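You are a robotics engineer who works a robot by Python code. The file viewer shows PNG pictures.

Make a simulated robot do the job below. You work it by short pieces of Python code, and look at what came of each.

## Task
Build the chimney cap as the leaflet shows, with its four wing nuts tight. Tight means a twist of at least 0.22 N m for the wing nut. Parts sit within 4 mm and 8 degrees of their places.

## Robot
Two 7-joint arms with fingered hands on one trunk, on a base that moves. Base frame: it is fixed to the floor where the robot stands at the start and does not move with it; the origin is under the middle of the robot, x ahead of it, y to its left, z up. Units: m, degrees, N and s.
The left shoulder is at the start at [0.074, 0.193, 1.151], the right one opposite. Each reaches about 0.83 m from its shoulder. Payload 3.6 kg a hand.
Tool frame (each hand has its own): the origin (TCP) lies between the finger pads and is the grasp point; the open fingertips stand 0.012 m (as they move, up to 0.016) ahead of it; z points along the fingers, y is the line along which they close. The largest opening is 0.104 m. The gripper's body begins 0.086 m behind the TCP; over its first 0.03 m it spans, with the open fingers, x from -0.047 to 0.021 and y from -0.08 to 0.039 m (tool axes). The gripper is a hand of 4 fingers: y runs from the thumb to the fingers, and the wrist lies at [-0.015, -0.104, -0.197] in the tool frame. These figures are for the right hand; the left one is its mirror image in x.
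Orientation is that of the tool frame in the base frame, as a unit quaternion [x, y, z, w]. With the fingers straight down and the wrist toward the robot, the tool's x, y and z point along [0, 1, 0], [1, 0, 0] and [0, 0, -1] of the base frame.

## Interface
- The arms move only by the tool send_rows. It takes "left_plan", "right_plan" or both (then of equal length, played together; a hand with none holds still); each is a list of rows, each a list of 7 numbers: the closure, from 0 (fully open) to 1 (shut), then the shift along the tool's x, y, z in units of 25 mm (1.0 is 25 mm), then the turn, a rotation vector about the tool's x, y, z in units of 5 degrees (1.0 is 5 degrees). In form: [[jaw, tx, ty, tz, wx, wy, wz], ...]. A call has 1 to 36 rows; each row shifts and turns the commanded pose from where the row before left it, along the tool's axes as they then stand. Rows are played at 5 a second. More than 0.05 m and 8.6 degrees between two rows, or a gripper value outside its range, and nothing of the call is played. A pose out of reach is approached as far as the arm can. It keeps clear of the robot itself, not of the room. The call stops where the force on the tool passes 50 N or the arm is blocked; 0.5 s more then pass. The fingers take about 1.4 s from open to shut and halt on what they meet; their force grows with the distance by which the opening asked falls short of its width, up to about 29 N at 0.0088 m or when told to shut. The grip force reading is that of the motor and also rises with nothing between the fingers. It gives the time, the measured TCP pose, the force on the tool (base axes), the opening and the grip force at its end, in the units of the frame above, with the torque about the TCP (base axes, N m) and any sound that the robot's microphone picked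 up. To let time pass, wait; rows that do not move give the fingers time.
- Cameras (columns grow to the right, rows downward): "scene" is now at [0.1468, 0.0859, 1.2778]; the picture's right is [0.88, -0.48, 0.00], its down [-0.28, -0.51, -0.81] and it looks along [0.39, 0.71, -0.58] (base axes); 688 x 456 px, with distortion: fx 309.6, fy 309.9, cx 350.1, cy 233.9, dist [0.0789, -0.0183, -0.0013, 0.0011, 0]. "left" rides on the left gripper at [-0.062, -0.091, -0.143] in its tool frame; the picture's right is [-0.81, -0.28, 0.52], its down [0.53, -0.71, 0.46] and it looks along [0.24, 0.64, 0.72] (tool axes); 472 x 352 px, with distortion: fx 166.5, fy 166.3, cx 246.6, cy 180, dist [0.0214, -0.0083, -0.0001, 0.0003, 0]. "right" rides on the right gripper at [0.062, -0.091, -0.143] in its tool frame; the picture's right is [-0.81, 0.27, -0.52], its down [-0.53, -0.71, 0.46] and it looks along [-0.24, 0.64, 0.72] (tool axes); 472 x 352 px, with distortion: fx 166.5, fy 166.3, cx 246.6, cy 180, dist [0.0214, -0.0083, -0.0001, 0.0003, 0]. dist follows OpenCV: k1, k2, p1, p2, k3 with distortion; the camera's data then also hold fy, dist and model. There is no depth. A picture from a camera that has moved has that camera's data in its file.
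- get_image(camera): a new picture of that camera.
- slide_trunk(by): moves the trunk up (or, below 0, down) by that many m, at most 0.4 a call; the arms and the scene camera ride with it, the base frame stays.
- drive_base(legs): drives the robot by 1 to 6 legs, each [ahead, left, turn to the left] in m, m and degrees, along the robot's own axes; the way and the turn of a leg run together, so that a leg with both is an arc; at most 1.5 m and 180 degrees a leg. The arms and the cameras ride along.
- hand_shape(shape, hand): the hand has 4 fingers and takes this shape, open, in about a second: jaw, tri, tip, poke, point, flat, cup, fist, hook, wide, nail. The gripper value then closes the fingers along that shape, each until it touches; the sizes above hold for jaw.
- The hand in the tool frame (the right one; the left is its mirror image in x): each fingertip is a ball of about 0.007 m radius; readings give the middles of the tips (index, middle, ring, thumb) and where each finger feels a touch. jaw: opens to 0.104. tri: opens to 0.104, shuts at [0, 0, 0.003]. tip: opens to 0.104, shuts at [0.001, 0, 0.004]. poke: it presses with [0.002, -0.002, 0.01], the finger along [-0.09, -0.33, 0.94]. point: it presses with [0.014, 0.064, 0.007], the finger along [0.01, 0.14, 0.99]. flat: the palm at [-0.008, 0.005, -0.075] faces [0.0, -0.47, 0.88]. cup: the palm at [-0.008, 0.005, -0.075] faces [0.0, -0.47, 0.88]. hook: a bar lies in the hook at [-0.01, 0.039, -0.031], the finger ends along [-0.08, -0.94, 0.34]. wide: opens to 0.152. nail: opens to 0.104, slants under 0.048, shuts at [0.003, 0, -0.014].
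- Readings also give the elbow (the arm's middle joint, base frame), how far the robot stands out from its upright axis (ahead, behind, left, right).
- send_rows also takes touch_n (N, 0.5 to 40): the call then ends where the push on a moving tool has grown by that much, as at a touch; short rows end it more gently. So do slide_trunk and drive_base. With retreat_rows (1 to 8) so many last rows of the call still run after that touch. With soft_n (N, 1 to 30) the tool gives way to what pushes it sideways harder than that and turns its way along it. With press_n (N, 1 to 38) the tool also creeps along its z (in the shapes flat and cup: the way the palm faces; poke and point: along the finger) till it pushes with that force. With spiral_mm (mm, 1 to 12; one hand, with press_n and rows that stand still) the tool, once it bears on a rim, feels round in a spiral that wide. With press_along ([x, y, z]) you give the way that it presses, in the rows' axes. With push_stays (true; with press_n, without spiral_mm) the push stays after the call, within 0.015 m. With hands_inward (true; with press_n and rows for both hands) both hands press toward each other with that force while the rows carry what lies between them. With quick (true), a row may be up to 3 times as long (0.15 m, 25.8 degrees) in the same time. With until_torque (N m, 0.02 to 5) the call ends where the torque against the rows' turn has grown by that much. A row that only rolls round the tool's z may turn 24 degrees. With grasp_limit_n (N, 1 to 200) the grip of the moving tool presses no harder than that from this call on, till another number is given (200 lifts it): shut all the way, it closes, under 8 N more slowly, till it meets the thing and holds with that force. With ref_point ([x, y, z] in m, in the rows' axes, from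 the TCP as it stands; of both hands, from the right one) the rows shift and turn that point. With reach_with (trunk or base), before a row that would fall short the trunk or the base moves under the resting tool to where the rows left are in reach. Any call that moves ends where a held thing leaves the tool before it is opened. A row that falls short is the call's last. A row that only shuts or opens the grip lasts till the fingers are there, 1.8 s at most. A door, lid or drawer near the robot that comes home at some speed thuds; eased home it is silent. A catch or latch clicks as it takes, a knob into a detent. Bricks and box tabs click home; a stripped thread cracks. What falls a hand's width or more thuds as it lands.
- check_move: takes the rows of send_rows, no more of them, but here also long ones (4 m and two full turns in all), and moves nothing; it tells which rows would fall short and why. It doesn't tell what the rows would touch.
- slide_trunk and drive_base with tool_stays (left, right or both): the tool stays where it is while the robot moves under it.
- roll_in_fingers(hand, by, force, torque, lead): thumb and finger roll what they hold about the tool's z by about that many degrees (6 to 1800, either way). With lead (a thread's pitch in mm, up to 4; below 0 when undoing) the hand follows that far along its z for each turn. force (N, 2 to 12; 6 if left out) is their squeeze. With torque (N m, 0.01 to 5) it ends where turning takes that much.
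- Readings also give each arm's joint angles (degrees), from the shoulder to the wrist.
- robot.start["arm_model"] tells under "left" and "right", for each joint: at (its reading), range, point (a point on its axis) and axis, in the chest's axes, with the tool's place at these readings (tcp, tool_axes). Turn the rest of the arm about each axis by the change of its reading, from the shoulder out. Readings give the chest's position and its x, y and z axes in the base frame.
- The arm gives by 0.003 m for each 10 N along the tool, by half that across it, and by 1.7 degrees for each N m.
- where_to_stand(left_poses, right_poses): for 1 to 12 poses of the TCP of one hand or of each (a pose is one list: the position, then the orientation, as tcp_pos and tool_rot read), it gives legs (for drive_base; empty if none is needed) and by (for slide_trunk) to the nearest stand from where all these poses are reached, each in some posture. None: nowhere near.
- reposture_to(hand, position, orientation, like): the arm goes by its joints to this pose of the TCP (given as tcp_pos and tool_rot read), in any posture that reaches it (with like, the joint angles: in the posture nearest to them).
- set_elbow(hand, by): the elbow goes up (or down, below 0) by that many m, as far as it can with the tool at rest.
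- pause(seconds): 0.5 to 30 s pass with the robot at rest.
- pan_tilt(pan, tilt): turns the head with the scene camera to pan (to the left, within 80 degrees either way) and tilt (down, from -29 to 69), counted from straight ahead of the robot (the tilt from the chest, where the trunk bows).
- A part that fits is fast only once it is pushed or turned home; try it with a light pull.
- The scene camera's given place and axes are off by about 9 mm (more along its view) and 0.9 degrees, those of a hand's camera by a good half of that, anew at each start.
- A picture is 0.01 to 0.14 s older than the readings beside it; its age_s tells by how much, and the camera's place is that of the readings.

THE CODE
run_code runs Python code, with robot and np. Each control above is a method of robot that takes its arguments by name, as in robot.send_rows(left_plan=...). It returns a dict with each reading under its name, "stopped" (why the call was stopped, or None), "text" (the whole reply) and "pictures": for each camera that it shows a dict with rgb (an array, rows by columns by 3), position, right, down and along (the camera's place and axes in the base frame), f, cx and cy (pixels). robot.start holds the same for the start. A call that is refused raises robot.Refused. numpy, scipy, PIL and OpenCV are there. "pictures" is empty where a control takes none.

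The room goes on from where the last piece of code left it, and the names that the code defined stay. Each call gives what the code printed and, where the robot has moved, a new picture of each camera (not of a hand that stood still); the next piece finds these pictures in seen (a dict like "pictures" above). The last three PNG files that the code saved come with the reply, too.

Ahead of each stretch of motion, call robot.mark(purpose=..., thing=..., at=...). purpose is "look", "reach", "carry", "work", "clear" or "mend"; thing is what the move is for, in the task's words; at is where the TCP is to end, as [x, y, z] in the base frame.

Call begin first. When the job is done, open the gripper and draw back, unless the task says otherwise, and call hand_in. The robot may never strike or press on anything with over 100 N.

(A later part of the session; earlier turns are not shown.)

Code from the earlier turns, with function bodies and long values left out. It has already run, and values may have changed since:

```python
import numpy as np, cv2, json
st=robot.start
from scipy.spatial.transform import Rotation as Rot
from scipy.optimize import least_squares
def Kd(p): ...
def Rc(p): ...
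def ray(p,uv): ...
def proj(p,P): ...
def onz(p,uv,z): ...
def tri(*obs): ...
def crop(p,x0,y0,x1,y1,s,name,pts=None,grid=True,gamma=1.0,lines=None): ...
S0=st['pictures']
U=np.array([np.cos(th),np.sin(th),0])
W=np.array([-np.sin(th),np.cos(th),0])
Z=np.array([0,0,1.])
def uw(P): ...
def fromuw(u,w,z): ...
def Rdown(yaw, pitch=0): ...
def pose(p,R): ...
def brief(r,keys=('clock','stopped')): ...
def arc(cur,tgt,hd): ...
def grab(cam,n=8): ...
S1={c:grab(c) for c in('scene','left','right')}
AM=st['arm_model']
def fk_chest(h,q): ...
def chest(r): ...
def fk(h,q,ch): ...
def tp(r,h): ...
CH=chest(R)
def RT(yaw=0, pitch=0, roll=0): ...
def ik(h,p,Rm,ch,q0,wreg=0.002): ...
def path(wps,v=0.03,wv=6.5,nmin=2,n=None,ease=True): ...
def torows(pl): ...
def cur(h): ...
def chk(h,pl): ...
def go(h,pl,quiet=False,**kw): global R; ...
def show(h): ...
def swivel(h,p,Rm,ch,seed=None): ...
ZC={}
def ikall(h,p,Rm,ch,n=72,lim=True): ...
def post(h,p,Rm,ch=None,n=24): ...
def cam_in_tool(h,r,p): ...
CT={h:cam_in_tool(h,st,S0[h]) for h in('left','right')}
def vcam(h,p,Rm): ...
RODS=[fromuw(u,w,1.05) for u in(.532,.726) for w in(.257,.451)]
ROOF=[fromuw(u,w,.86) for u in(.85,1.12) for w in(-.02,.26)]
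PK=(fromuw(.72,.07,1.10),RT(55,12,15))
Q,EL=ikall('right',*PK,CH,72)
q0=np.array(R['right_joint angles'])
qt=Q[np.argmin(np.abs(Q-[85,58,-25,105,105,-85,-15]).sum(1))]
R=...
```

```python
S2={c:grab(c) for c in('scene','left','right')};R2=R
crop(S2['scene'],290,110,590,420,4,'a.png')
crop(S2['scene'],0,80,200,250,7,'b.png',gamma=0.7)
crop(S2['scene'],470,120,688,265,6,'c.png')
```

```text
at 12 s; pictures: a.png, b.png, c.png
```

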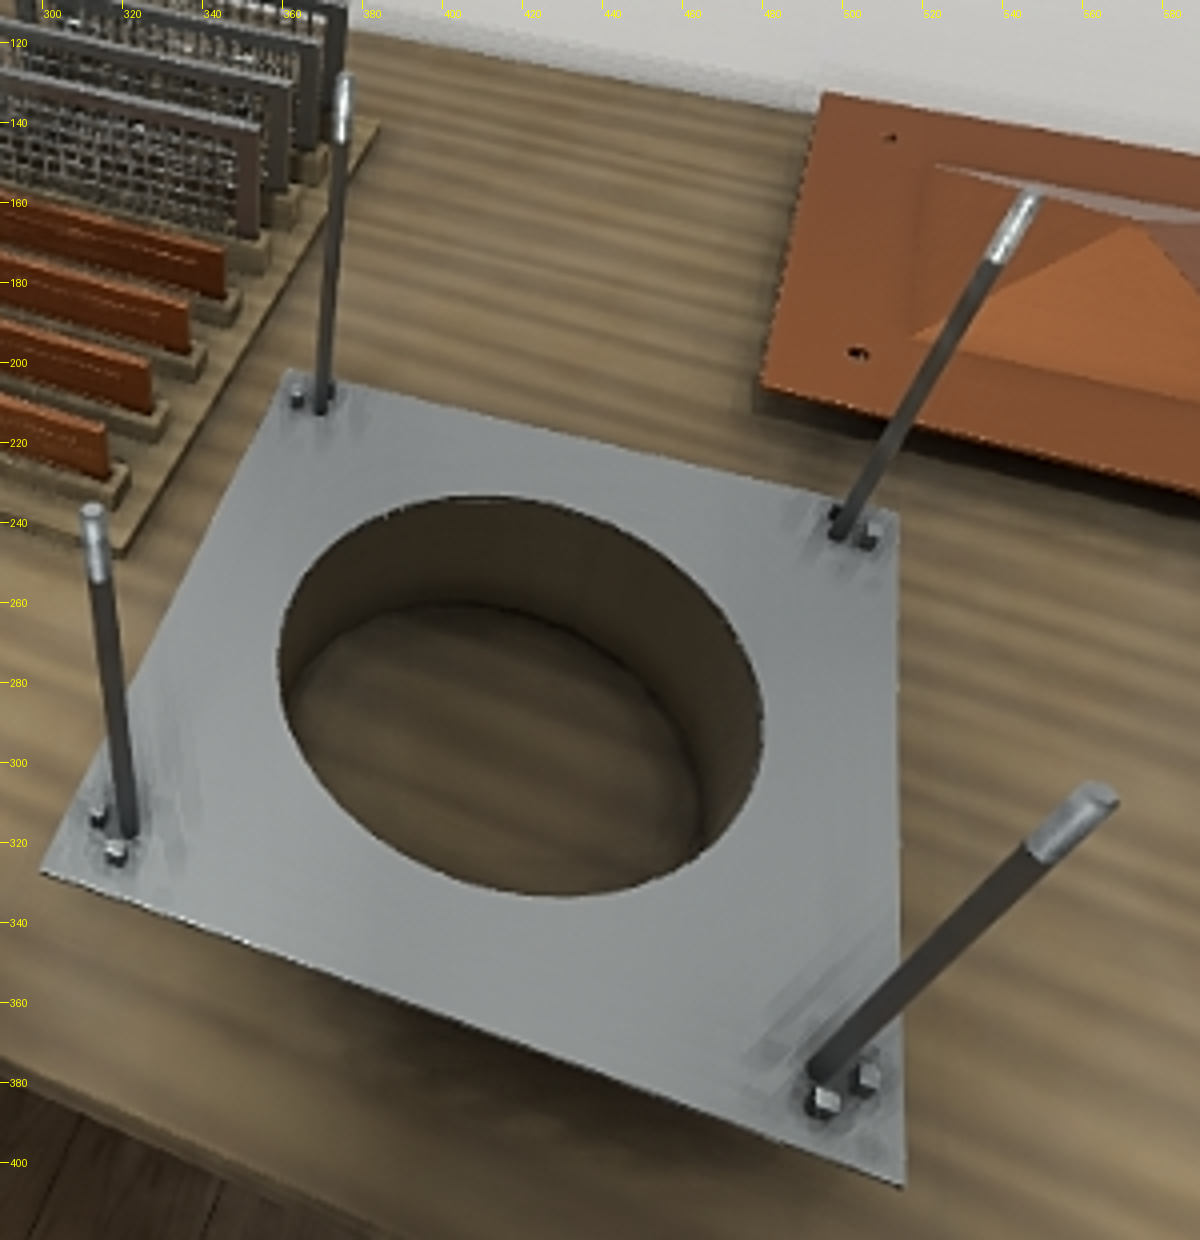

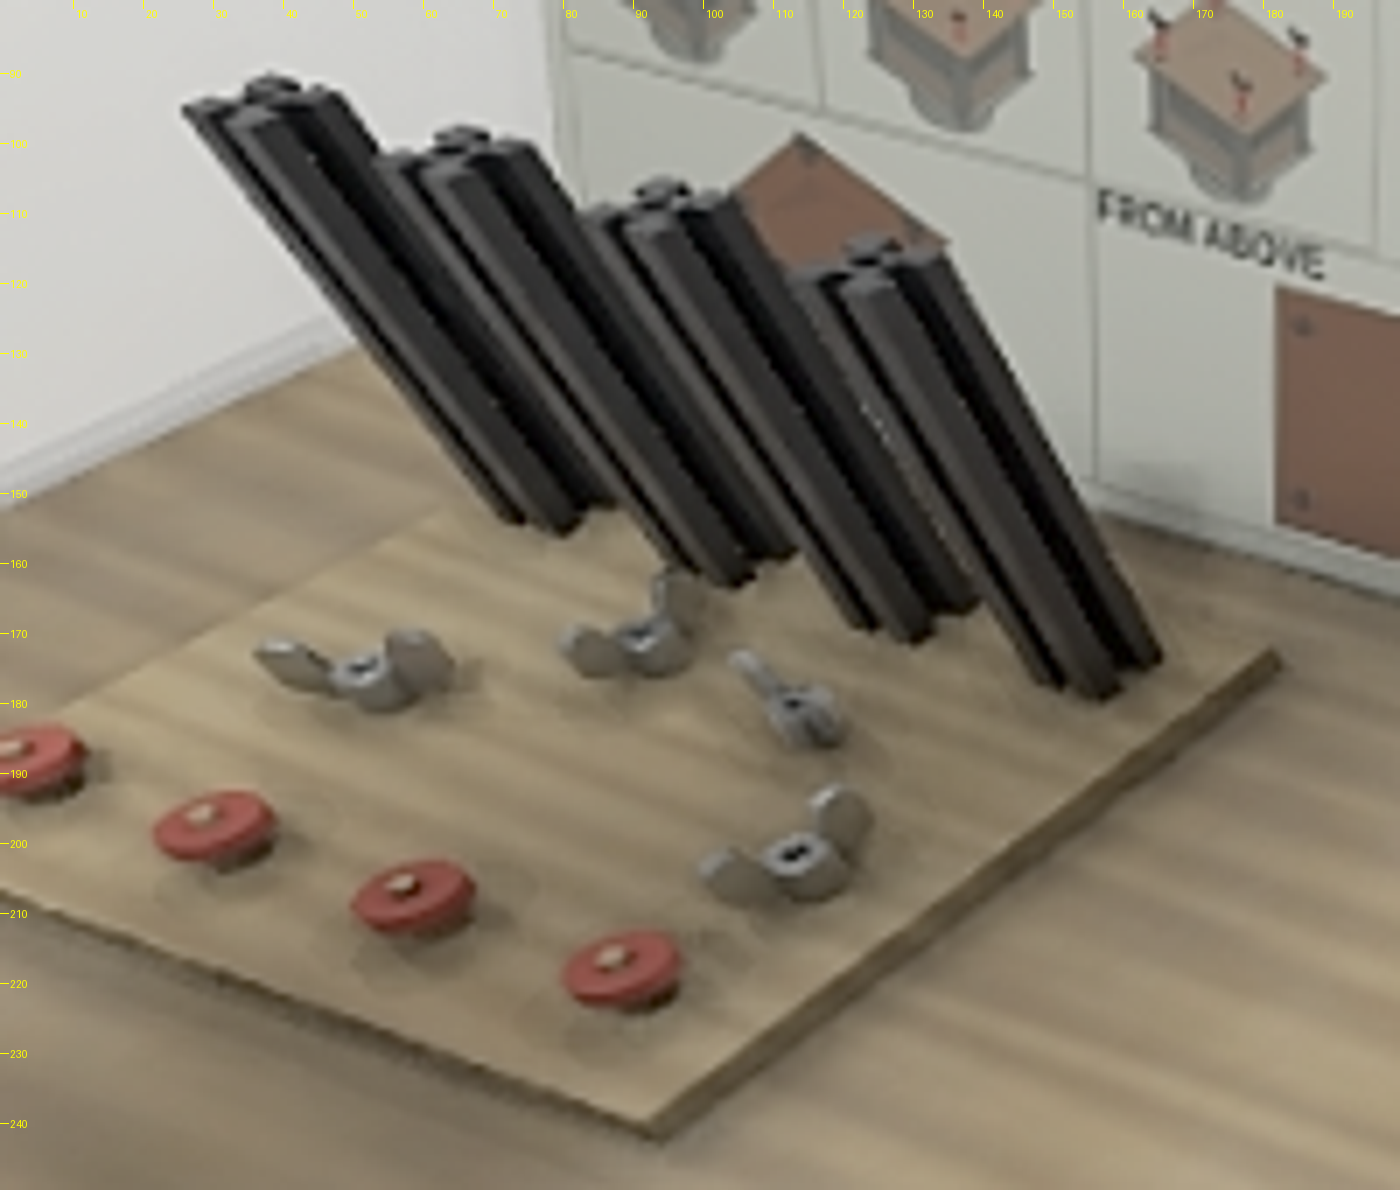

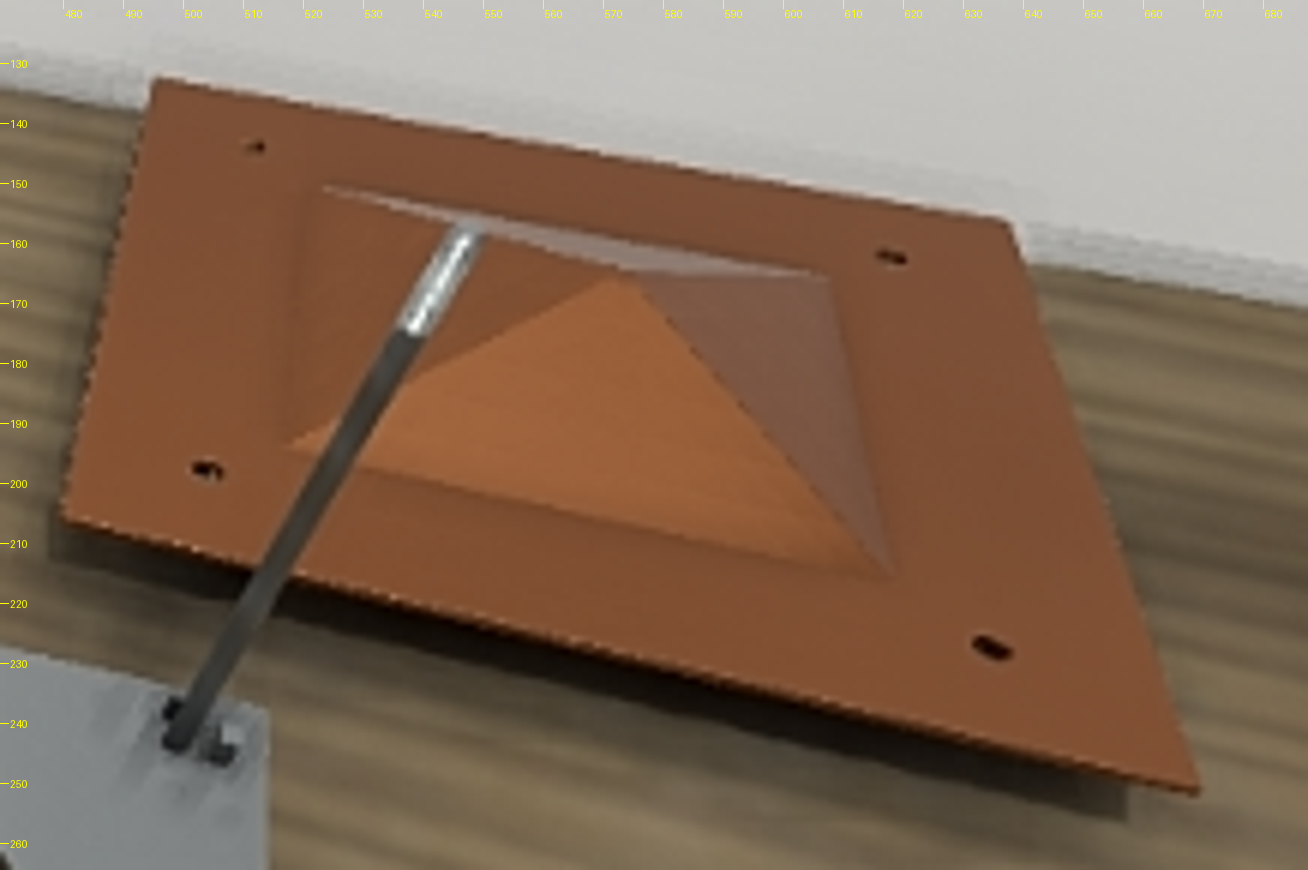

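```python
crop(S2['right'],50,75,220,220,8,'a.png')
crop(S2['right'],110,40,350,300,5,'b.png')
crop(S2['scene'],205,90,395,255,7,'c.png')
```

```text
at 12 s; pictures: a.png, b.png, c.png
```

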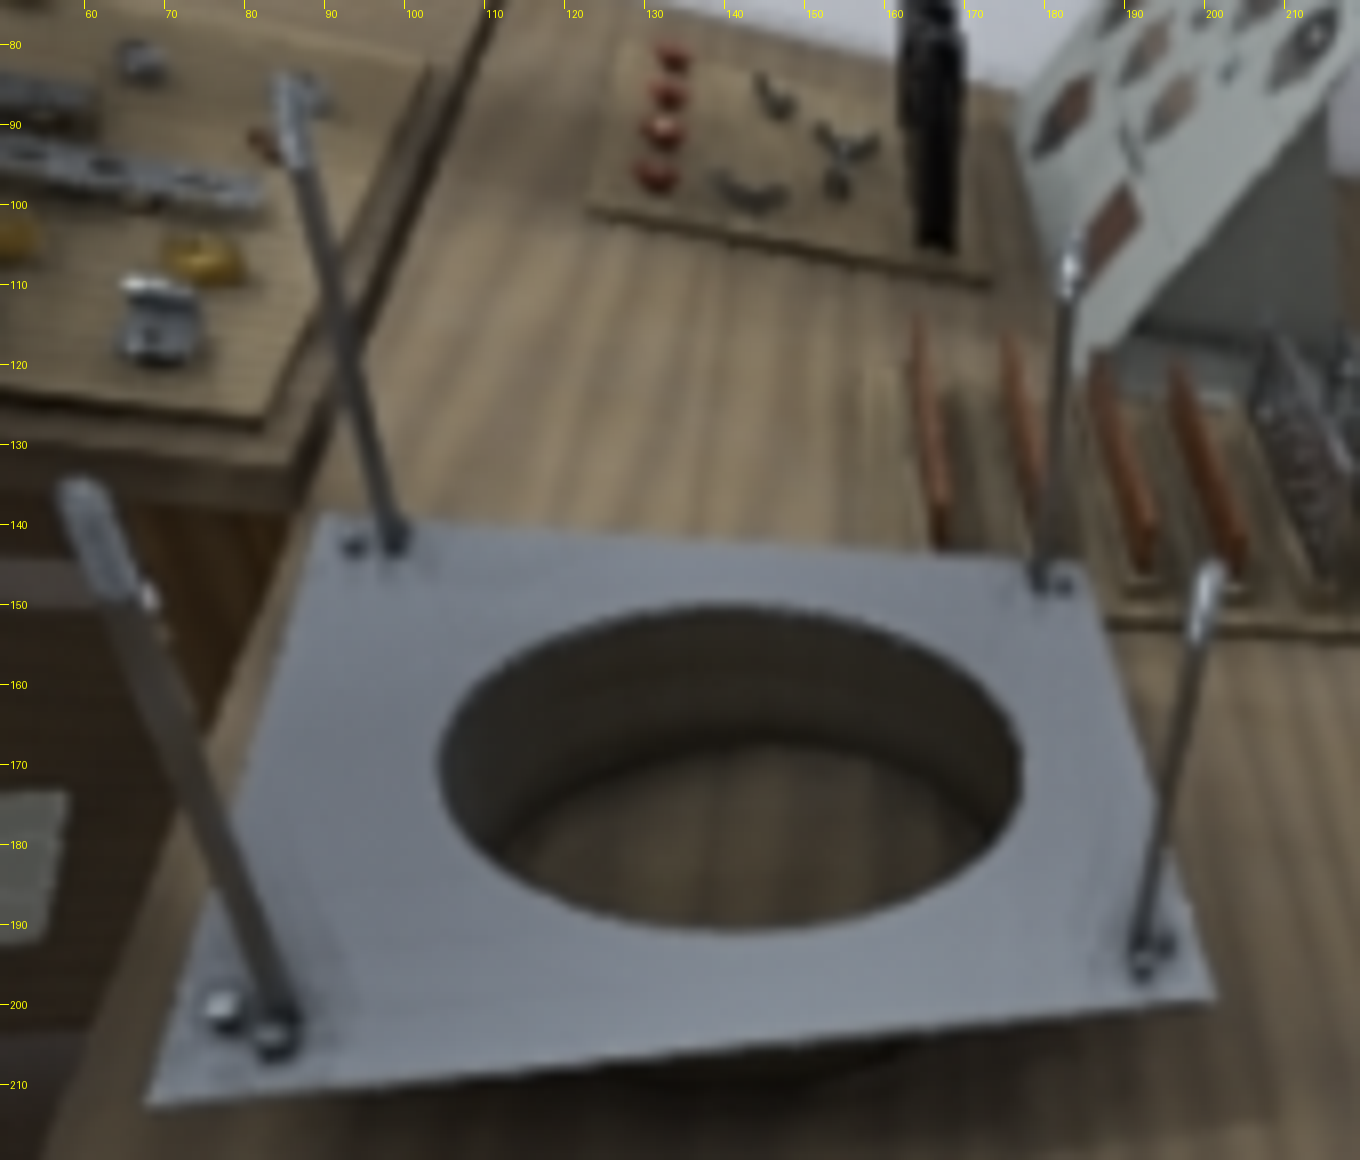

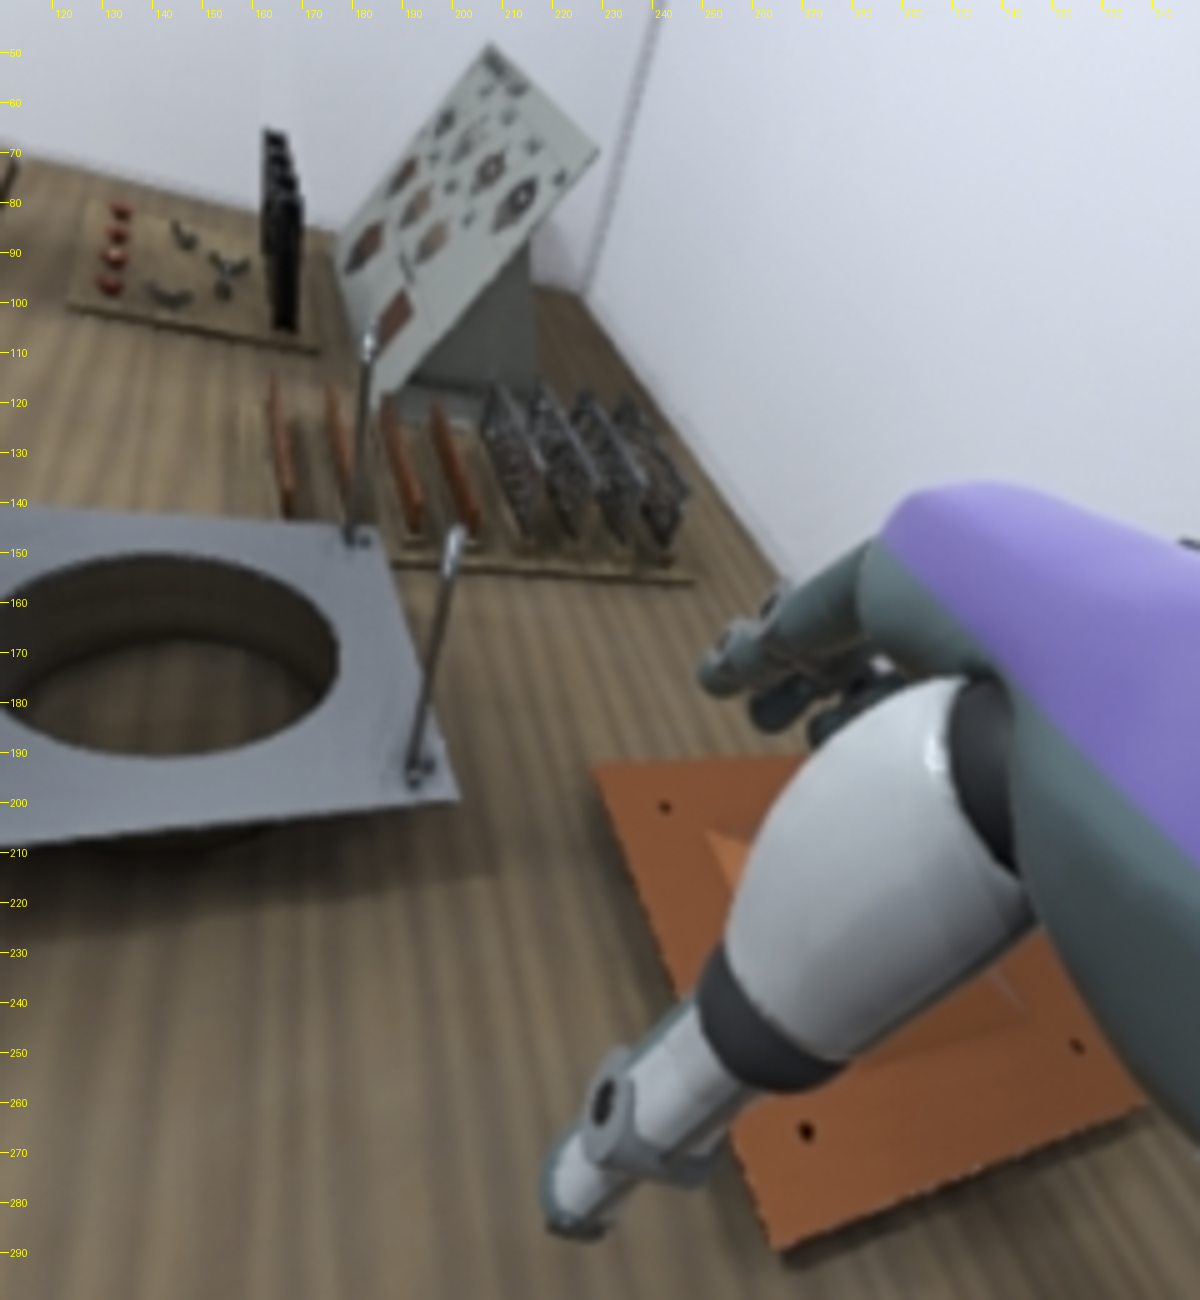

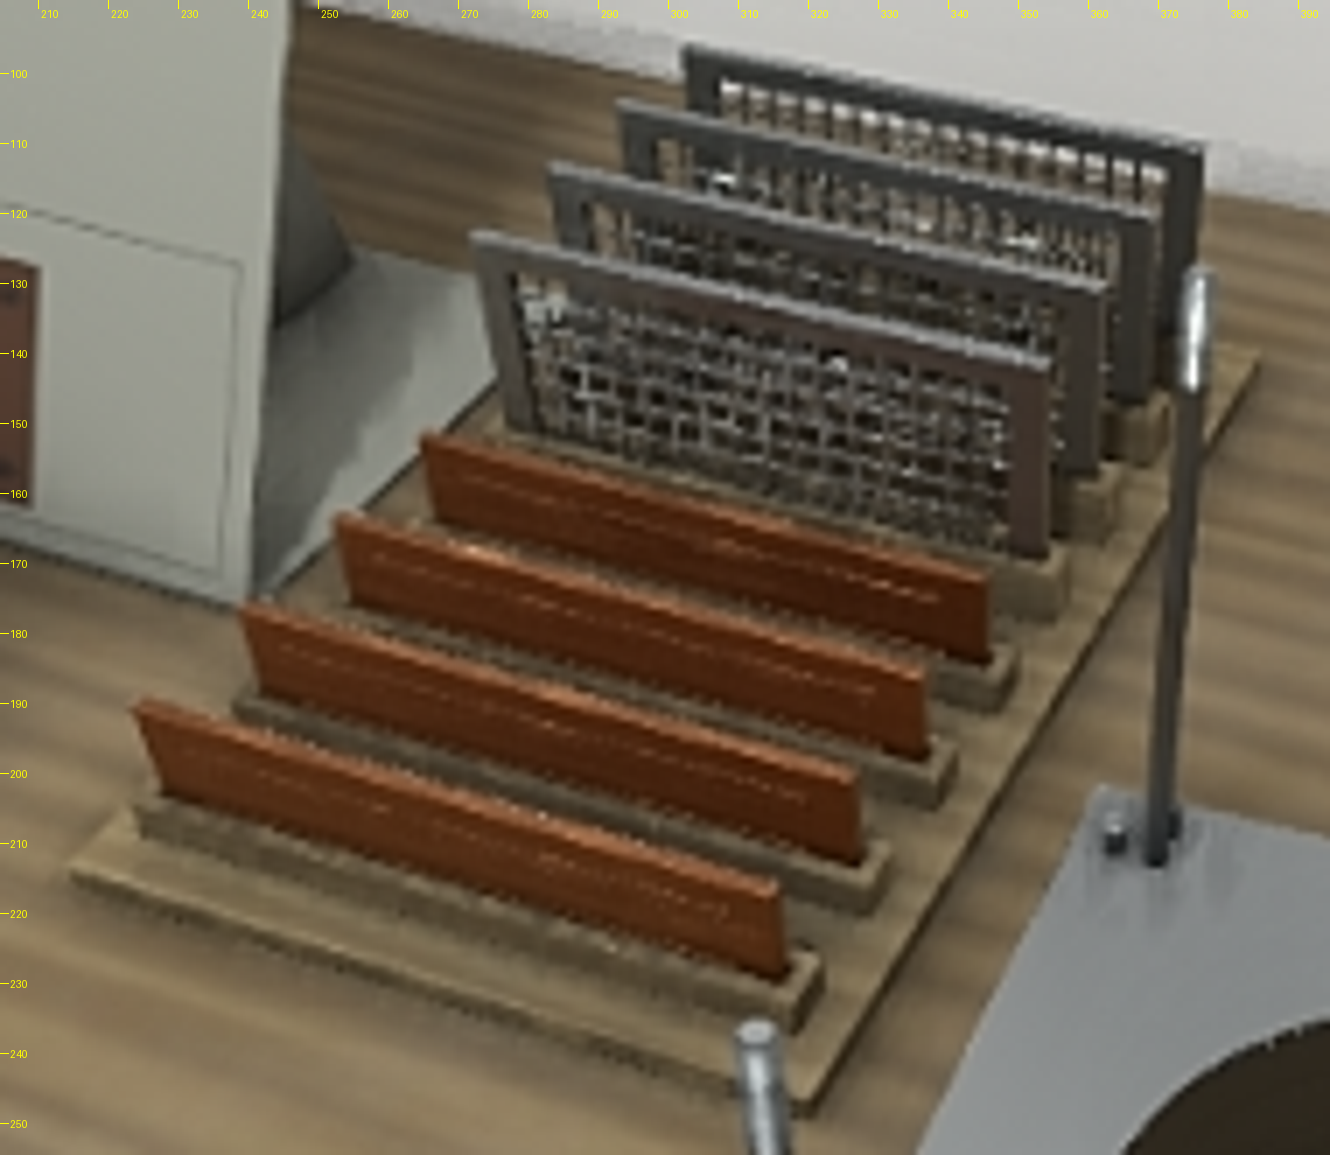

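```python
for S_,r_ in((S0,st),(S2,R2)):
    for h in('left','right'):
        a,b=cam_in_tool(h,r_,S_[h]);print(h,a,Rot.from_matrix(CT[h][1].T@b).as_rotvec(degrees=True))
def C(x0,y0,s_): return lambda X,Y:(X/s_+x0-.5,Y/s_+y0-.5)
VIEWS={}  # name -> (cam, picture, obs)
def addview(n,cam,p,obs): VIEWS[n]=(cam,p,obs)
c=C(300,120,4)
addview('s0','scene',S0['scene'],{'pNR':c(427,628),'pFR':c(667,405),'pNL':c(51,427),'tNL':c(95,165),'tFL':c(342,65),'tFR':c(678,151),'tNR':c(455,296),'bNL':c(104,419),'bFR':c(618,405),
  'rNL':c(656,365),'rFL':c(836,230),'rFR':c(1294,358),'rNR':c(1180,560),'hNL':c(741,362),'hFL':c(866,262),'hFR':c(1203,358),'hNR':c(1109,494),'rackFR':c(491,206),'m4R':c(467,110),'m4L':c(290,61),'s1L':c(19,212),'s1R':c(197,288)})
c=C(0,0,6)
addview('r0','right',S0['right'],{'pNR':c(263,872),'pFR':c(578,470),'tFR':c(413,64),'rNL':c(566,379),'rFL':c(778,183),'rFR':c(1191,426),'rNR':c(1116,642),'hNL':c(686,387),'hFL':c(821,242),'hFR':c(1132,416),'hNR':c(1069,573)})
c=C(40,90,4)
addview('l0','left',S0['left'],{'pNR':c(1002,463),'pFR':c(818,311),'pNL':c(773,717),'tNL':c(630,646),'tNR':c(866,382),'rNR':c(936,133),'rFR':c(810,73),'hNR':c(889,146),'trayFR':c(421,801),'leafR':c(488,690)})
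c=C(0,0,4)
addview('r1','right',S1['right'],{'pNL':c(499,1006),'pFL':c(738,658),'pNR':c(936,1162),'tNL':c(600,902),'tFL':c(823,560),'tNR':c(1066,1098),'rackNL':c(236,548),'rackNR':c(599,737),'s1L':c(293,494),'s1R':c(605,665),'m4L':c(631,270),'m4R':c(826,408),'m1L':c(515,327),'rFL':c(1043,550),'rNL':c(977,714),'leafR':c(365,437)})
c=C(150,0,3)
addview('l1','left',S1['left'],{'pNL':c(807,573),'pFL':c(565,394),'tNL':c(874,394),'tFL':c(586,260),'tFR':c(862,53),'rNL':c(671,257),'rFL':c(526,188),'rFR':c(724,37),'rNR':c(952,70),'hNL':c(680,219),'hFL':c(568,174),'hFR':c(716,63),'hNR':c(873,87),'rackNL':c(387,610),'rackNR':c(571,499),'wa4':c(133,846),'wa3':c(178,822),'wa2':c(226,796),'leafR':c(331,549)})
c=C(290,110,4);c2=C(470,120,6);c3=C(205,90,7);c4=C(0,80,7)
addview('s2','scene',S2['scene'],{'pNL':c(40,871),'pFL':c(286,369),'pFR':c(899,511),'pNR':c(906,1185),'tNL':c(93,512),'tFL':c(346,77),'tFR':c(1032,196),'tNR':c(1099,795),'bNL':c(128,834),'bFL':c(320,410),'bFR':c(838,537),'bNR':c(820,1074),
 'rNL':c2(59,513),'rFL':c2(154,76),'rFR':c2(1011,219),'rNR':c2(1202,790),'hNL':c2(207,469),'hFL':c2(254,146),'hFR':c2(891,257),'hNR':c2(992,648),
 'rackNL':c3(68,868),'rackNR':c3(806,1102),'rackFR':c3(1261,352),'s1L':c3(135,702),'s1R':c3(779,884),'m4L':c3(683,46),'m4R':c3(1204,147),'m1L':c3(471,232),'m1R':c3(1049,362),'leafR':c3(250,609),
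 'trayFR':c4(1274,647),'trayNR':c4(652,1124),'wa1':c4(617,962),'wa2':c4(408,890),'wa3':c4(208,820)})
c=C(50,75,8);c2=C(110,40,5)
addview('r2','right',S2['right'],{'pNL':c(323,512),'pFL':c(1082,563),'pFR':c(1217,999),'pNR':c(144,1105),'tNL':c(288,78),'tNR':c(80,490),'tFR':c(1214,568),'bNL':c(396,550),'bFL':c(1040,585),
 'rNL':c2(594,763),'rNR':c2(775,1252),'hNL':c2(665,807),'hNR':c2(806,1132),'hFR':c2(1077,1046),'wa1':c(656,176),'wa2':c(664,130),'wa3':c(669,94),'wa4':c(673,56),'trayNR':c(588,204),'trayFR':c(993,278),'rackFR':c2(694,578)})
SG={'NL':(-1,1),'FL':(1,1),'FR':(1,-1),'NR':(-1,-1)}
def corr(p,x,dx=None):
    q=dict(p);M=Rc(p);x=np.array(x)+(0 if dx is None else dx)
    q['position']=np.array(p['position'])+M@x[:3];M=M@Rot.from_rotvec(x[3:6]).as_matrix();q['right'],q['down'],q['along']=M.T;return q
def rz(a): a=np.radians(a);return np.array([[np.cos(a),-np.sin(a)],[np.sin(a),np.cos(a)]])
def sq(c,yaw,a,k,z): xy=np.array(c)+rz(yaw)@(np.array(SG[k])*a);return fromuw(xy[0],xy[1],z)
G=dict(bu=.63,bw=.354,byaw=0,pz=.905,pa=.117,b=.097,tz=1.05,ru=.98,rw=.12,ryaw=0,rz=.86,ra=.14)
def mpoint(n,G,FP):
    k=n[1:]
    if k in SG:
        t=n[0]
        if t in'ptb': return sq((G['bu'],G['bw']),G['byaw'],G['pa'] if t=='p' else G['b'],k,G['tz'] if t=='t' else G['pz'])
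        return sq((G['ru'],G['rw']),G['ryaw'],G['ra'] if t=='r' else G['b'],k,G['rz'])
    return FP[n]
CAL={c:np.zeros(6) for c in('scene','left','right')};DV={};FP={}
def bundle(verbose=True):
    global G,FP
    names={}
    for v,(cam,p,obs) in VIEWS.items():
        for n in obs:
            if n[1:] not in SG: names.setdefault(n,[]).append(v)
    fn=[n for n in names if len(names[n])>1]
    for n in fn:
        if n not in FP: FP[n]=tri(*[(corr(VIEWS[v][1],CAL[VIEWS[v][0]]),VIEWS[v][2][n]) for v in names[n]])[0]
    gk=list(G);vs=list(VIEWS);cams=list(CAL)
    x0=np.r_[[G[k] for k in gk],np.ravel([CAL[c] for c in cams]),np.ravel([DV.get(v,np.zeros(6)) for v in vs]),np.ravel([FP[n] for n in fn])]
    def unpack(x):
        i=len(gk);g=dict(zip(gk,x[:i]));cal=dict(zip(cams,x[i:i+18].reshape(3,6)));i+=18
        dv=dict(zip(vs,x[i:i+6*len(vs)].reshape(-1,6)));i+=6*len(vs);return g,cal,dv,dict(zip(fn,x[i:].reshape(-1,3)))
    def f(x,rep=False):
        g,cal,dv,fp=unpack(x);r=[]
        for v,(cam,p,obs) in VIEWS.items():
            ns=[n for n in obs if n[1:] in SG or n in fp]
            e=np.atleast_2d(proj(corr(p,cal[cam],dv[v]),[mpoint(n,g,fp) for n in ns]))-np.array([obs[n] for n in ns])
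            if rep: print(v,'rms',e.std().round(2),{n:x.round(1).tolist() for n,x in zip(ns,e) if abs(x).max()>.8})
            r.append(e.ravel()/.35);r.append(dv[v]/np.r_[[.0007]*3,[np.radians(.1)]*3])
        for c in cams: r.append(cal[c]/(np.r_[.005,.005,.008,[np.radians(.55)]*3]*(1 if c=='scene' else .6)))
        return np.concatenate(r)
    s_=least_squares(f,x0,loss='soft_l1',f_scale=2,x_scale='jac')
    g,cal,dv,fp=unpack(s_.x);G.update(g);CAL.update(cal);DV.update(dv);FP.update(fp)
    if verbose:
        f(s_.x,True);sd=np.sqrt(np.diag(np.linalg.inv(s_.jac.T@s_.jac)))
        print({k:(round(G[k],4),round(e,4)) for k,e in zip(gk,sd)})
        for c in cams:print(c,CAL[c][:3]*1000,np.degrees(CAL[c][3:]))
        for v in vs:print(v,(DV[v][:3]*1000).round(1),np.degrees(DV[v][3:]).round(2))
        for n in fn:print(n,uw(FP[n]))
bundle()
```

```text
left [-0.064  -0.0894 -0.1429] [0. 0. 0.]
right [ 0.061  -0.0898 -0.1442] [0. 0. 0.]
left [-0.063  -0.0921 -0.1444] [-0.0275  0.0987 -0.066 ]
right [ 0.0626 -0.0921 -0.1445] [ 0.0806 -0.1939  0.0744]
s0 rms 0.32 {'bNL': [0.3, 1.0], 'bFR': [-0.9, 0.5]}
r0 rms 0.34 {}
l0 rms 0.37 {'leafR': [1.1, -0.3]}
r1 rms 0.23 {}
l1 rms 0.31 {'pNL': [-0.9, -0.2]}
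s2 rms 0.24 {}
r2 rms 0.33 {'rNR': [-0.0, -1.0]}
{'bu': (np.float64(0.6186), np.float64(0.0011)), 'bw': (np.float64(0.3543), np.float64(0.0009)), 'byaw': (np.float64(2.2495), np.float64(0.1)), 'pz': (np.float64(0.9154), np.float64(0.0023)), 'pa': (np.float64(0.1147), np.float64(0.0002)), 'b': (np.float64(0.095), np.float64(0.0002)), 'tz': (np.float64(1.0552), np.float64(0.0023)), 'ru': (np.float64(0.963), np.float64(0.0015)), 'rw': (np.float64(0.1576), np.float64(0.0012)), 'ryaw': (np.float64(-0.6711), np.float64(0.111)), 'rz': (np.float64(0.881), np.float64(0.0023)), 'ra': (np.float64(0.1317), np.float64(0.0003))}
scene [-8.778   4.2719  5.1935] [ 0.4107 -0.0839 -0.718 ]
left [ 2.8296  0.4832 -4.0482] [-0.5574  0.1646 -0.2094]
right [ 2.6486 -2.3178 -0.0122] [ 0.069  -0.0288  0.3615]
s0 [ 0.1  0.2 -0. ] [ 0.03 -0.01  0.02]
r0 [-0.1 -0.1 -0.3] [-0.05 -0.09  0.08]
l0 [ 0.2 -0.1  0. ] [-0.09  0.04 -0.03]
r1 [ 0.4 -0.1  0.2] [-0.    0.01 -0.01]
l1 [-0.1  0.1 -0.1] [ 0.04 -0.02  0.02]
s2 [-0.3 -0.2  0. ] [-0.01  0.   -0.05]
r2 [-0.2  0.1  0.1] [ 0.06  0.07 -0.03]
rackFR [1.0086 0.5174 0.8612]
m4R [0.9864 0.5368 0.938 ]
m4L [0.9806 0.7094 0.9396]
s1L [0.6837 0.7117 0.898 ]
s1R [0.684  0.5351 0.9005]
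trayFR [0.7312 0.8604 0.8604]
leafR [0.7731 0.7545 0.8524]
rackNL [0.6582 0.7273 0.8587]
rackNR [0.6601 0.5193 0.857 ]
m1L [0.8449 0.7043 0.9449]
wa4 [0.5628 1.0924 0.87  ]
wa3 [0.5638 1.0285 0.8695]
wa2 [0.5636 0.9623 0.8702]
trayNR [0.5334 0.8571 0.8617]
wa1 [0.5634 0.8959 0.871 ]
at 12 s; pictures: none, as the robot has not moved
```

```python
def V(n): cam,p,_=VIEWS[n];return corr(p,CAL[cam],DV[n])
def cc(p,cam): return corr(p,CAL[cam])
s2=V('s2');s1=cc(S1['scene'],'scene');c4=C(0,80,7);c5=C(0,385,12)
print('post1 top',[uw(x) if i==0 else x for i,x in enumerate(tri((s2,c4(868,268)),(s1,c5(480,268)),(V('r2'),(166.3,79.5)),(V('l0'),C(40,90,4)(258,863))))])
for z in(.975,):
  for XY in[(868,268),(660,208),(462,153),(272,102)]: print('top',uw(onz(s2,c4(*XY),z)))
for XY in[(1103,702),(917,645),(735,590),(560,538),(1166,660),(1043,688)]: print('foot',uw(onz(s2,c4(*XY),.86)))
for XY in[(800,855),(793,705),(638,637),(362,668)]: print('nut',uw(onz(s2,c4(*XY),.87)))
c3=C(205,90,7)
for a,b,z in [((135,702),(779,884),.899),((241,604),(858,771),.899),((335,515),(926,667),.899),((420,436),(989,574),.899),((471,232),(1049,362),.939),((549,163),(1105,285),.939),((618,101),(1156,213),.939),((683,46),(1204,147),.939)]:
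    A,B=uw(onz(s2,c3(*a),z)),uw(onz(s2,c3(*b),z));print(A,B,np.linalg.norm(A-B).round(4))
crop(S2['scene'],100,100,175,190,14,'a.png',gamma=0.5)
crop(S2['scene'],480,295,580,410,10,'b.png',gamma=0.8)
crop(S2['scene'],15,160,135,230,11,'c.png',gamma=0.9)
```

```text
post1 top [array([0.6994, 0.8871, 0.982 ]), [array([1. , 0.1]), array([1.3, 2. ]), array([ 0.6, -1. ]), array([-0. ,  1.4])]]
top [0.7074 0.9027 0.975 ]
top [0.709  0.9693 0.975 ]
top [0.7097 1.0348 0.975 ]
top [0.7097 1.0998 0.975 ]
foot [0.693  0.8855 0.86  ]
foot [0.6931 0.9504 0.86  ]
foot [0.6929 1.0158 0.86  ]
foot [0.6923 1.0805 0.86  ]
foot [0.7147 0.8841 0.86  ]
foot [0.6915 0.9047 0.86  ]
nut [0.6083 0.8918 0.87  ]
nut [0.6522 0.9425 0.87  ]
nut [0.6584 1.0031 0.87  ]
nut [0.6209 1.0532 0.87  ]
[0.6829 0.7111 0.899 ] [0.6855 0.5359 0.899 ] 0.1753
[0.7262 0.7107 0.899 ] [0.7284 0.5354 0.899 ] 0.1754
[0.7693 0.7108 0.899 ] [0.7715 0.536  0.899 ] 0.1748
[0.8112 0.7103 0.899 ] [0.8141 0.536  0.899 ] 0.1743
[0.8542 0.7109 0.939 ] [0.8554 0.5356 0.939 ] 0.1754
[0.8981 0.711  0.939 ] [0.8978 0.5354 0.939 ] 0.1756
[0.9408 0.7112 0.939 ] [0.9407 0.5356 0.939 ] 0.1757
[0.982  0.7103 0.939 ] [0.9835 0.5354 0.939 ] 0.1749
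at 12 s; pictures: a.png, b.png, c.png
```

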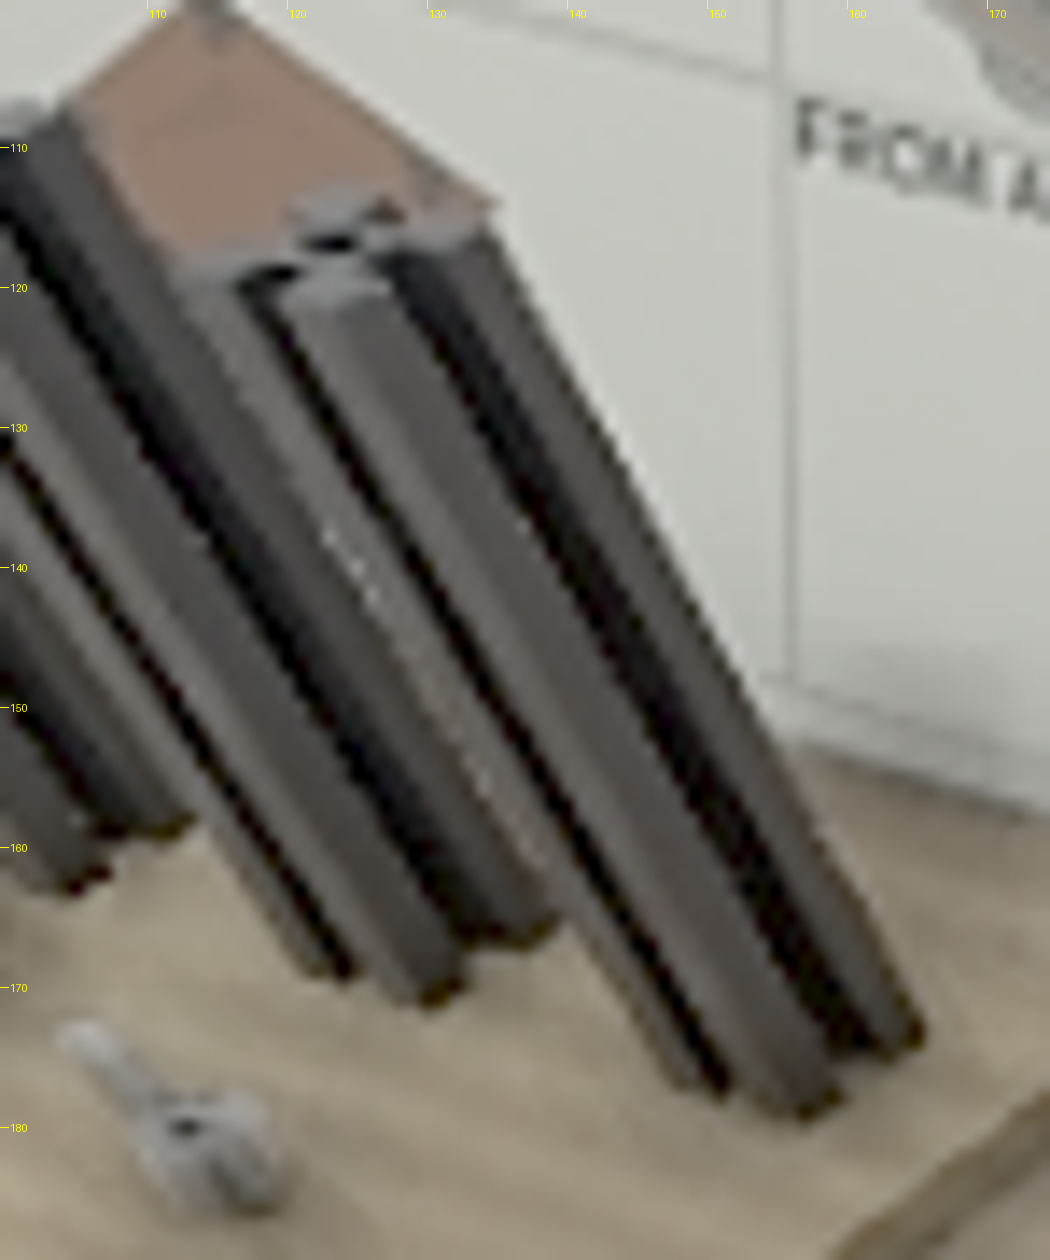

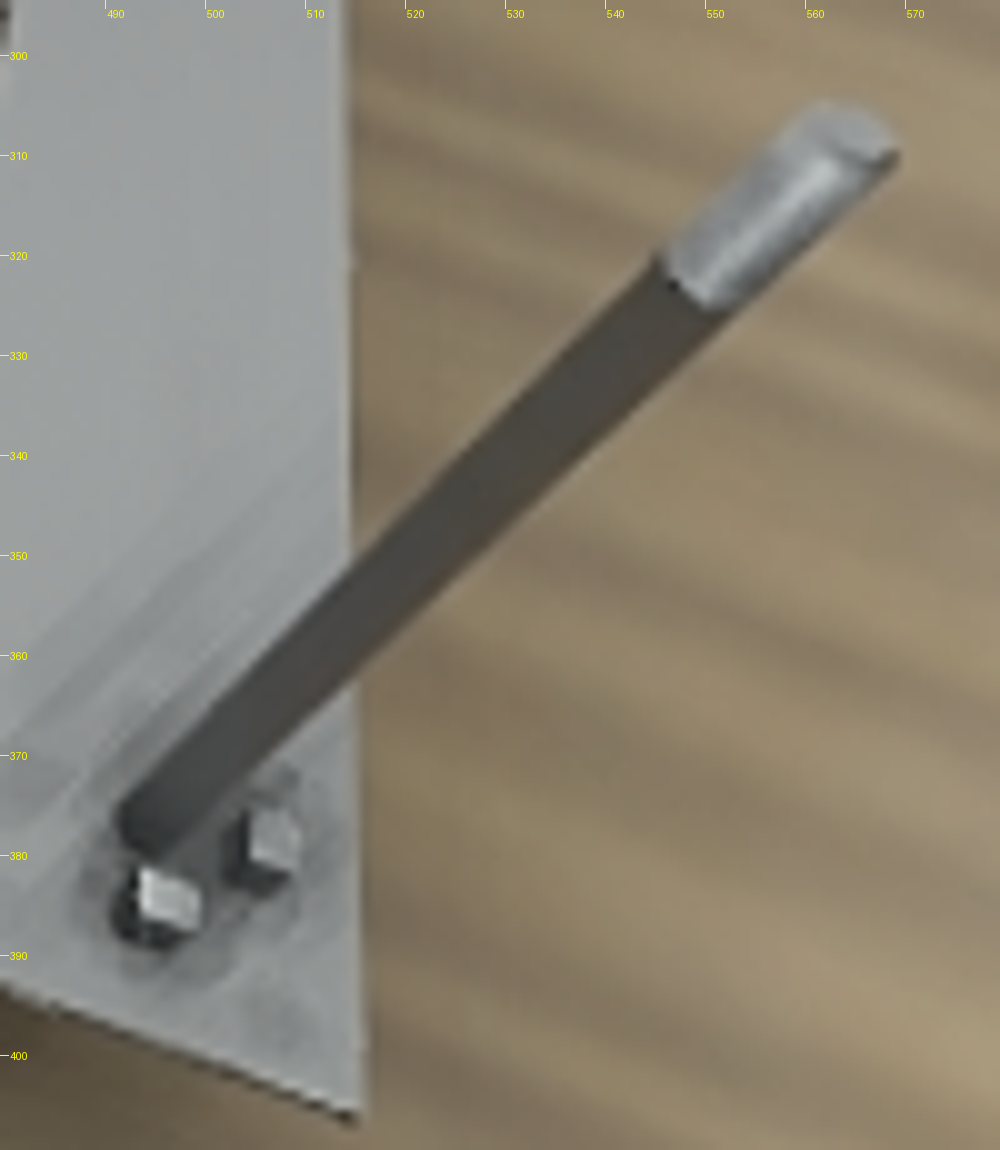

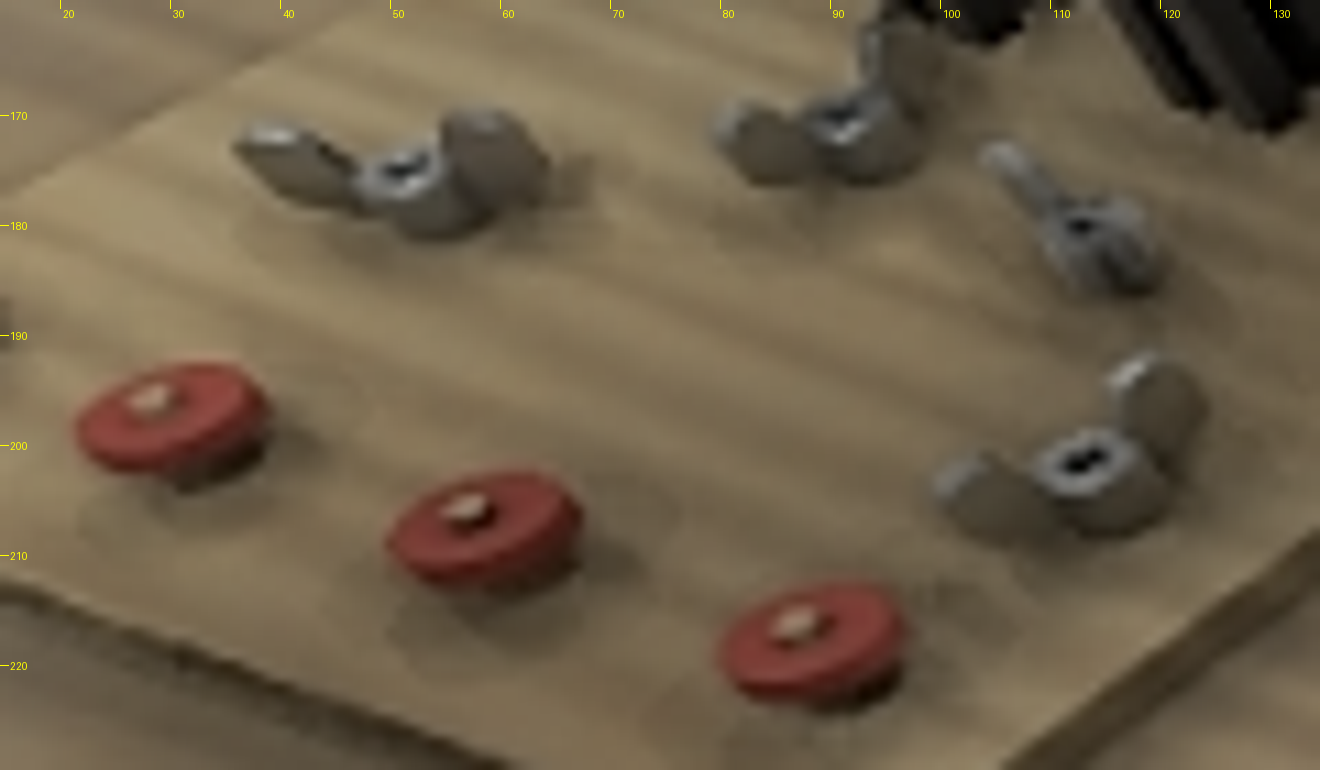

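```python
CH=chest(R)
def rod(k,z=None): return sq((G['bu'],G['bw']),G['byaw'],G['b'],k,G['tz'] if z is None else z)
def best(h,p,Rm,ch,br=-1):
    Q,EL=ikall(h,p,Rm,ch,72)
    lo,hi=np.array(AM[h]['range']).T
    ok=(Q[:,5]*br>0)&(Q[:,1]<90)&(Q[:,1]>0) if len(Q) else []
    if not np.any(ok): return None
    Q=Q[ok];EL=EL[ok];m=np.minimum(Q-lo,hi-Q).min(1);m=np.minimum(m,25)-20*np.maximum(0,EL[:,2]-1.1)
    i=np.argmax(m);return Q[i],EL[i],m[i]
def sh(ch,du,dw,dz=0): return (ch[0]+U*du+W*dw+Z*dz,ch[1])
def rep(n,h,p,Rm,ch):
    b=best(h,p,Rm,ch);wr=uw(p+Rm@np.array([.015 if h=='left' else -.015,-.104,-.197]))
    print(n,'none' if b is None else f"{b[0].round()} el {uw(b[1]).round(2)}",'wrist',wr.round(2))
print(uw(CH[0]),uw(CH[0]+CH[1]@ZC['left']['S']))
ch=sh(CH,.06,.03)
for roll in(0,30,45):
  print('roll',roll)
  for w_ in(.895,1.09):
    for yaw in(0,90): rep(f' pick {w_} yaw{yaw}','left',fromuw(.704,w_,.96),RT(yaw,0,roll),ch)
  for k in SG:
    for yaw in(0,-90): rep(f' {k} yaw{yaw}','left',rod(k,1.165),RT(yaw,0,roll),ch)
```

```text
[0.2475 0.3142 1.1602] [0.2675 0.5065 1.1504]
roll 0
 pick 0.895 yaw0 [ 34.  61.  33.  91.  65. -87. -14.] el [0.37 0.82 1.01] wrist [0.6  0.91 1.16]
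 pick 0.895 yaw90 [ 88.   1.  53.  97. -65. -89.  12.] el [0.6  0.56 1.  ] wrist [0.69 0.79 1.16]
 pick 1.09 yaw0 none wrist [0.6  1.11 1.16]
 pick 1.09 yaw90 [104.  34.  62.  45. -67. -70.  21.] el [0.57 0.73 1.1 ] wrist [0.69 0.99 1.16]
 NL yaw0 none wrist [0.42 0.46 1.36]
 NL yaw-90 [ 110.   40.  -21.  132.  125. -102.   14.] el [0.58 0.72 1.13] wrist [0.53 0.55 1.36]
 FL yaw0 [148.  45. -79. 119.  87. -97.  74.] el [0.54 0.73 1.27] wrist [0.61 0.47 1.36]
 FL yaw-90 [131.  46. -67.  94. 123. -89. -30.] el [0.56 0.74 1.21] wrist [0.72 0.56 1.36]
 FR yaw0 [150.  11. -83.  98.  84. -97.  87.] el [0.6  0.56 1.31] wrist [0.61 0.28 1.36]
 FR yaw-90 [127.  15. -60.  83. 105. -87. -15.] el [0.63 0.59 1.2 ] wrist [0.73 0.37 1.36]
 NR yaw0 [ 159.    3.  -70.  120.  103. -106.  119.] el [0.56 0.52 1.36] wrist [0.42 0.27 1.36]
 NR yaw-90 [123.  12. -48. 120. 101. -91.  25.] el [0.64 0.57 1.19] wrist [0.54 0.36 1.36]
roll 30
 pick 0.895 yaw0 [ 32.  52.  30. 112.  33. -88. -17.] el [0.36 0.79 0.97] wrist [0.6  0.81 1.14]
 pick 0.895 yaw90 [ 99.   2.  58.  69. -98. -87.  15.] el [0.62 0.57 1.05] wrist [0.79 0.79 1.14]
 pick 1.09 yaw0 [ 38.  74.  18.  63.  61. -59. -41.] el [0.37 0.84 1.08] wrist [0.6  1.   1.14]
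 pick 1.09 yaw90 none wrist [0.79 0.99 1.14]
 NL yaw0 none wrist [0.42 0.36 1.34]
 NL yaw-90 none wrist [0.43 0.55 1.34]
 FL yaw0 [ 162.   27.  -99.  114.   87. -106.   68.] el [0.55 0.65 1.34] wrist [0.61 0.37 1.34]
 FL yaw-90 [113.  49. -40. 119.  97. -87. -28.] el [0.55 0.76 1.15] wrist [0.62 0.56 1.34]
 FR yaw0 none wrist [0.61 0.18 1.34]
 FR yaw-90 [121.  17. -53. 109.  77. -87. -11.] el [0.63 0.6  1.17] wrist [0.63 0.37 1.34]
 NR yaw0 none wrist [0.42 0.17 1.34]
 NR yaw-90 [ 126.    3.  -46.  135.   81. -105.   27.] el [0.64 0.53 1.21] wrist [0.44 0.36 1.34]
roll 45
 pick 0.895 yaw0 [ 37.  37.  28. 118.  10. -89. -33.] el [0.39 0.73 0.91] wrist [0.6  0.77 1.11]
 pick 0.895 yaw90 [ 108.    4.   74.   51. -125.  -86.   22.] el [0.63 0.58 1.09] wrist [0.83 0.79 1.11]
 pick 1.09 yaw0 [ 30.  65.  29.  77.  38. -57. -38.] el [0.36 0.82 1.03] wrist [0.6  0.96 1.11]
 pick 1.09 yaw90 none wrist [0.83 0.99 1.11]
 NL yaw0 none wrist [0.42 0.32 1.31]
 NL yaw-90 none wrist [0.39 0.55 1.31]
 FL yaw0 [ 165.   18. -106.  111.   86. -110.   64.] el [0.55 0.6  1.36] wrist [0.61 0.32 1.31]
 FL yaw-90 [ 95.  37. -17. 131.  79. -99. -33.] el [0.57 0.71 1.07] wrist [0.58 0.56 1.31]
 FR yaw0 none wrist [0.61 0.13 1.31]
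 FR yaw-90 [117.  18. -53. 120.  62. -88. -11.] el [0.63 0.6  1.15] wrist [0.59 0.37 1.31]
 NR yaw0 none wrist [0.42 0.13 1.31]
 NR yaw-90 [ 133.    2.  -52.  142.   73. -106.   29.] el [0.63 0.52 1.24] wrist [0.4  0.36 1.31]
at 12 s; pictures: none, as the robot has not moved
```

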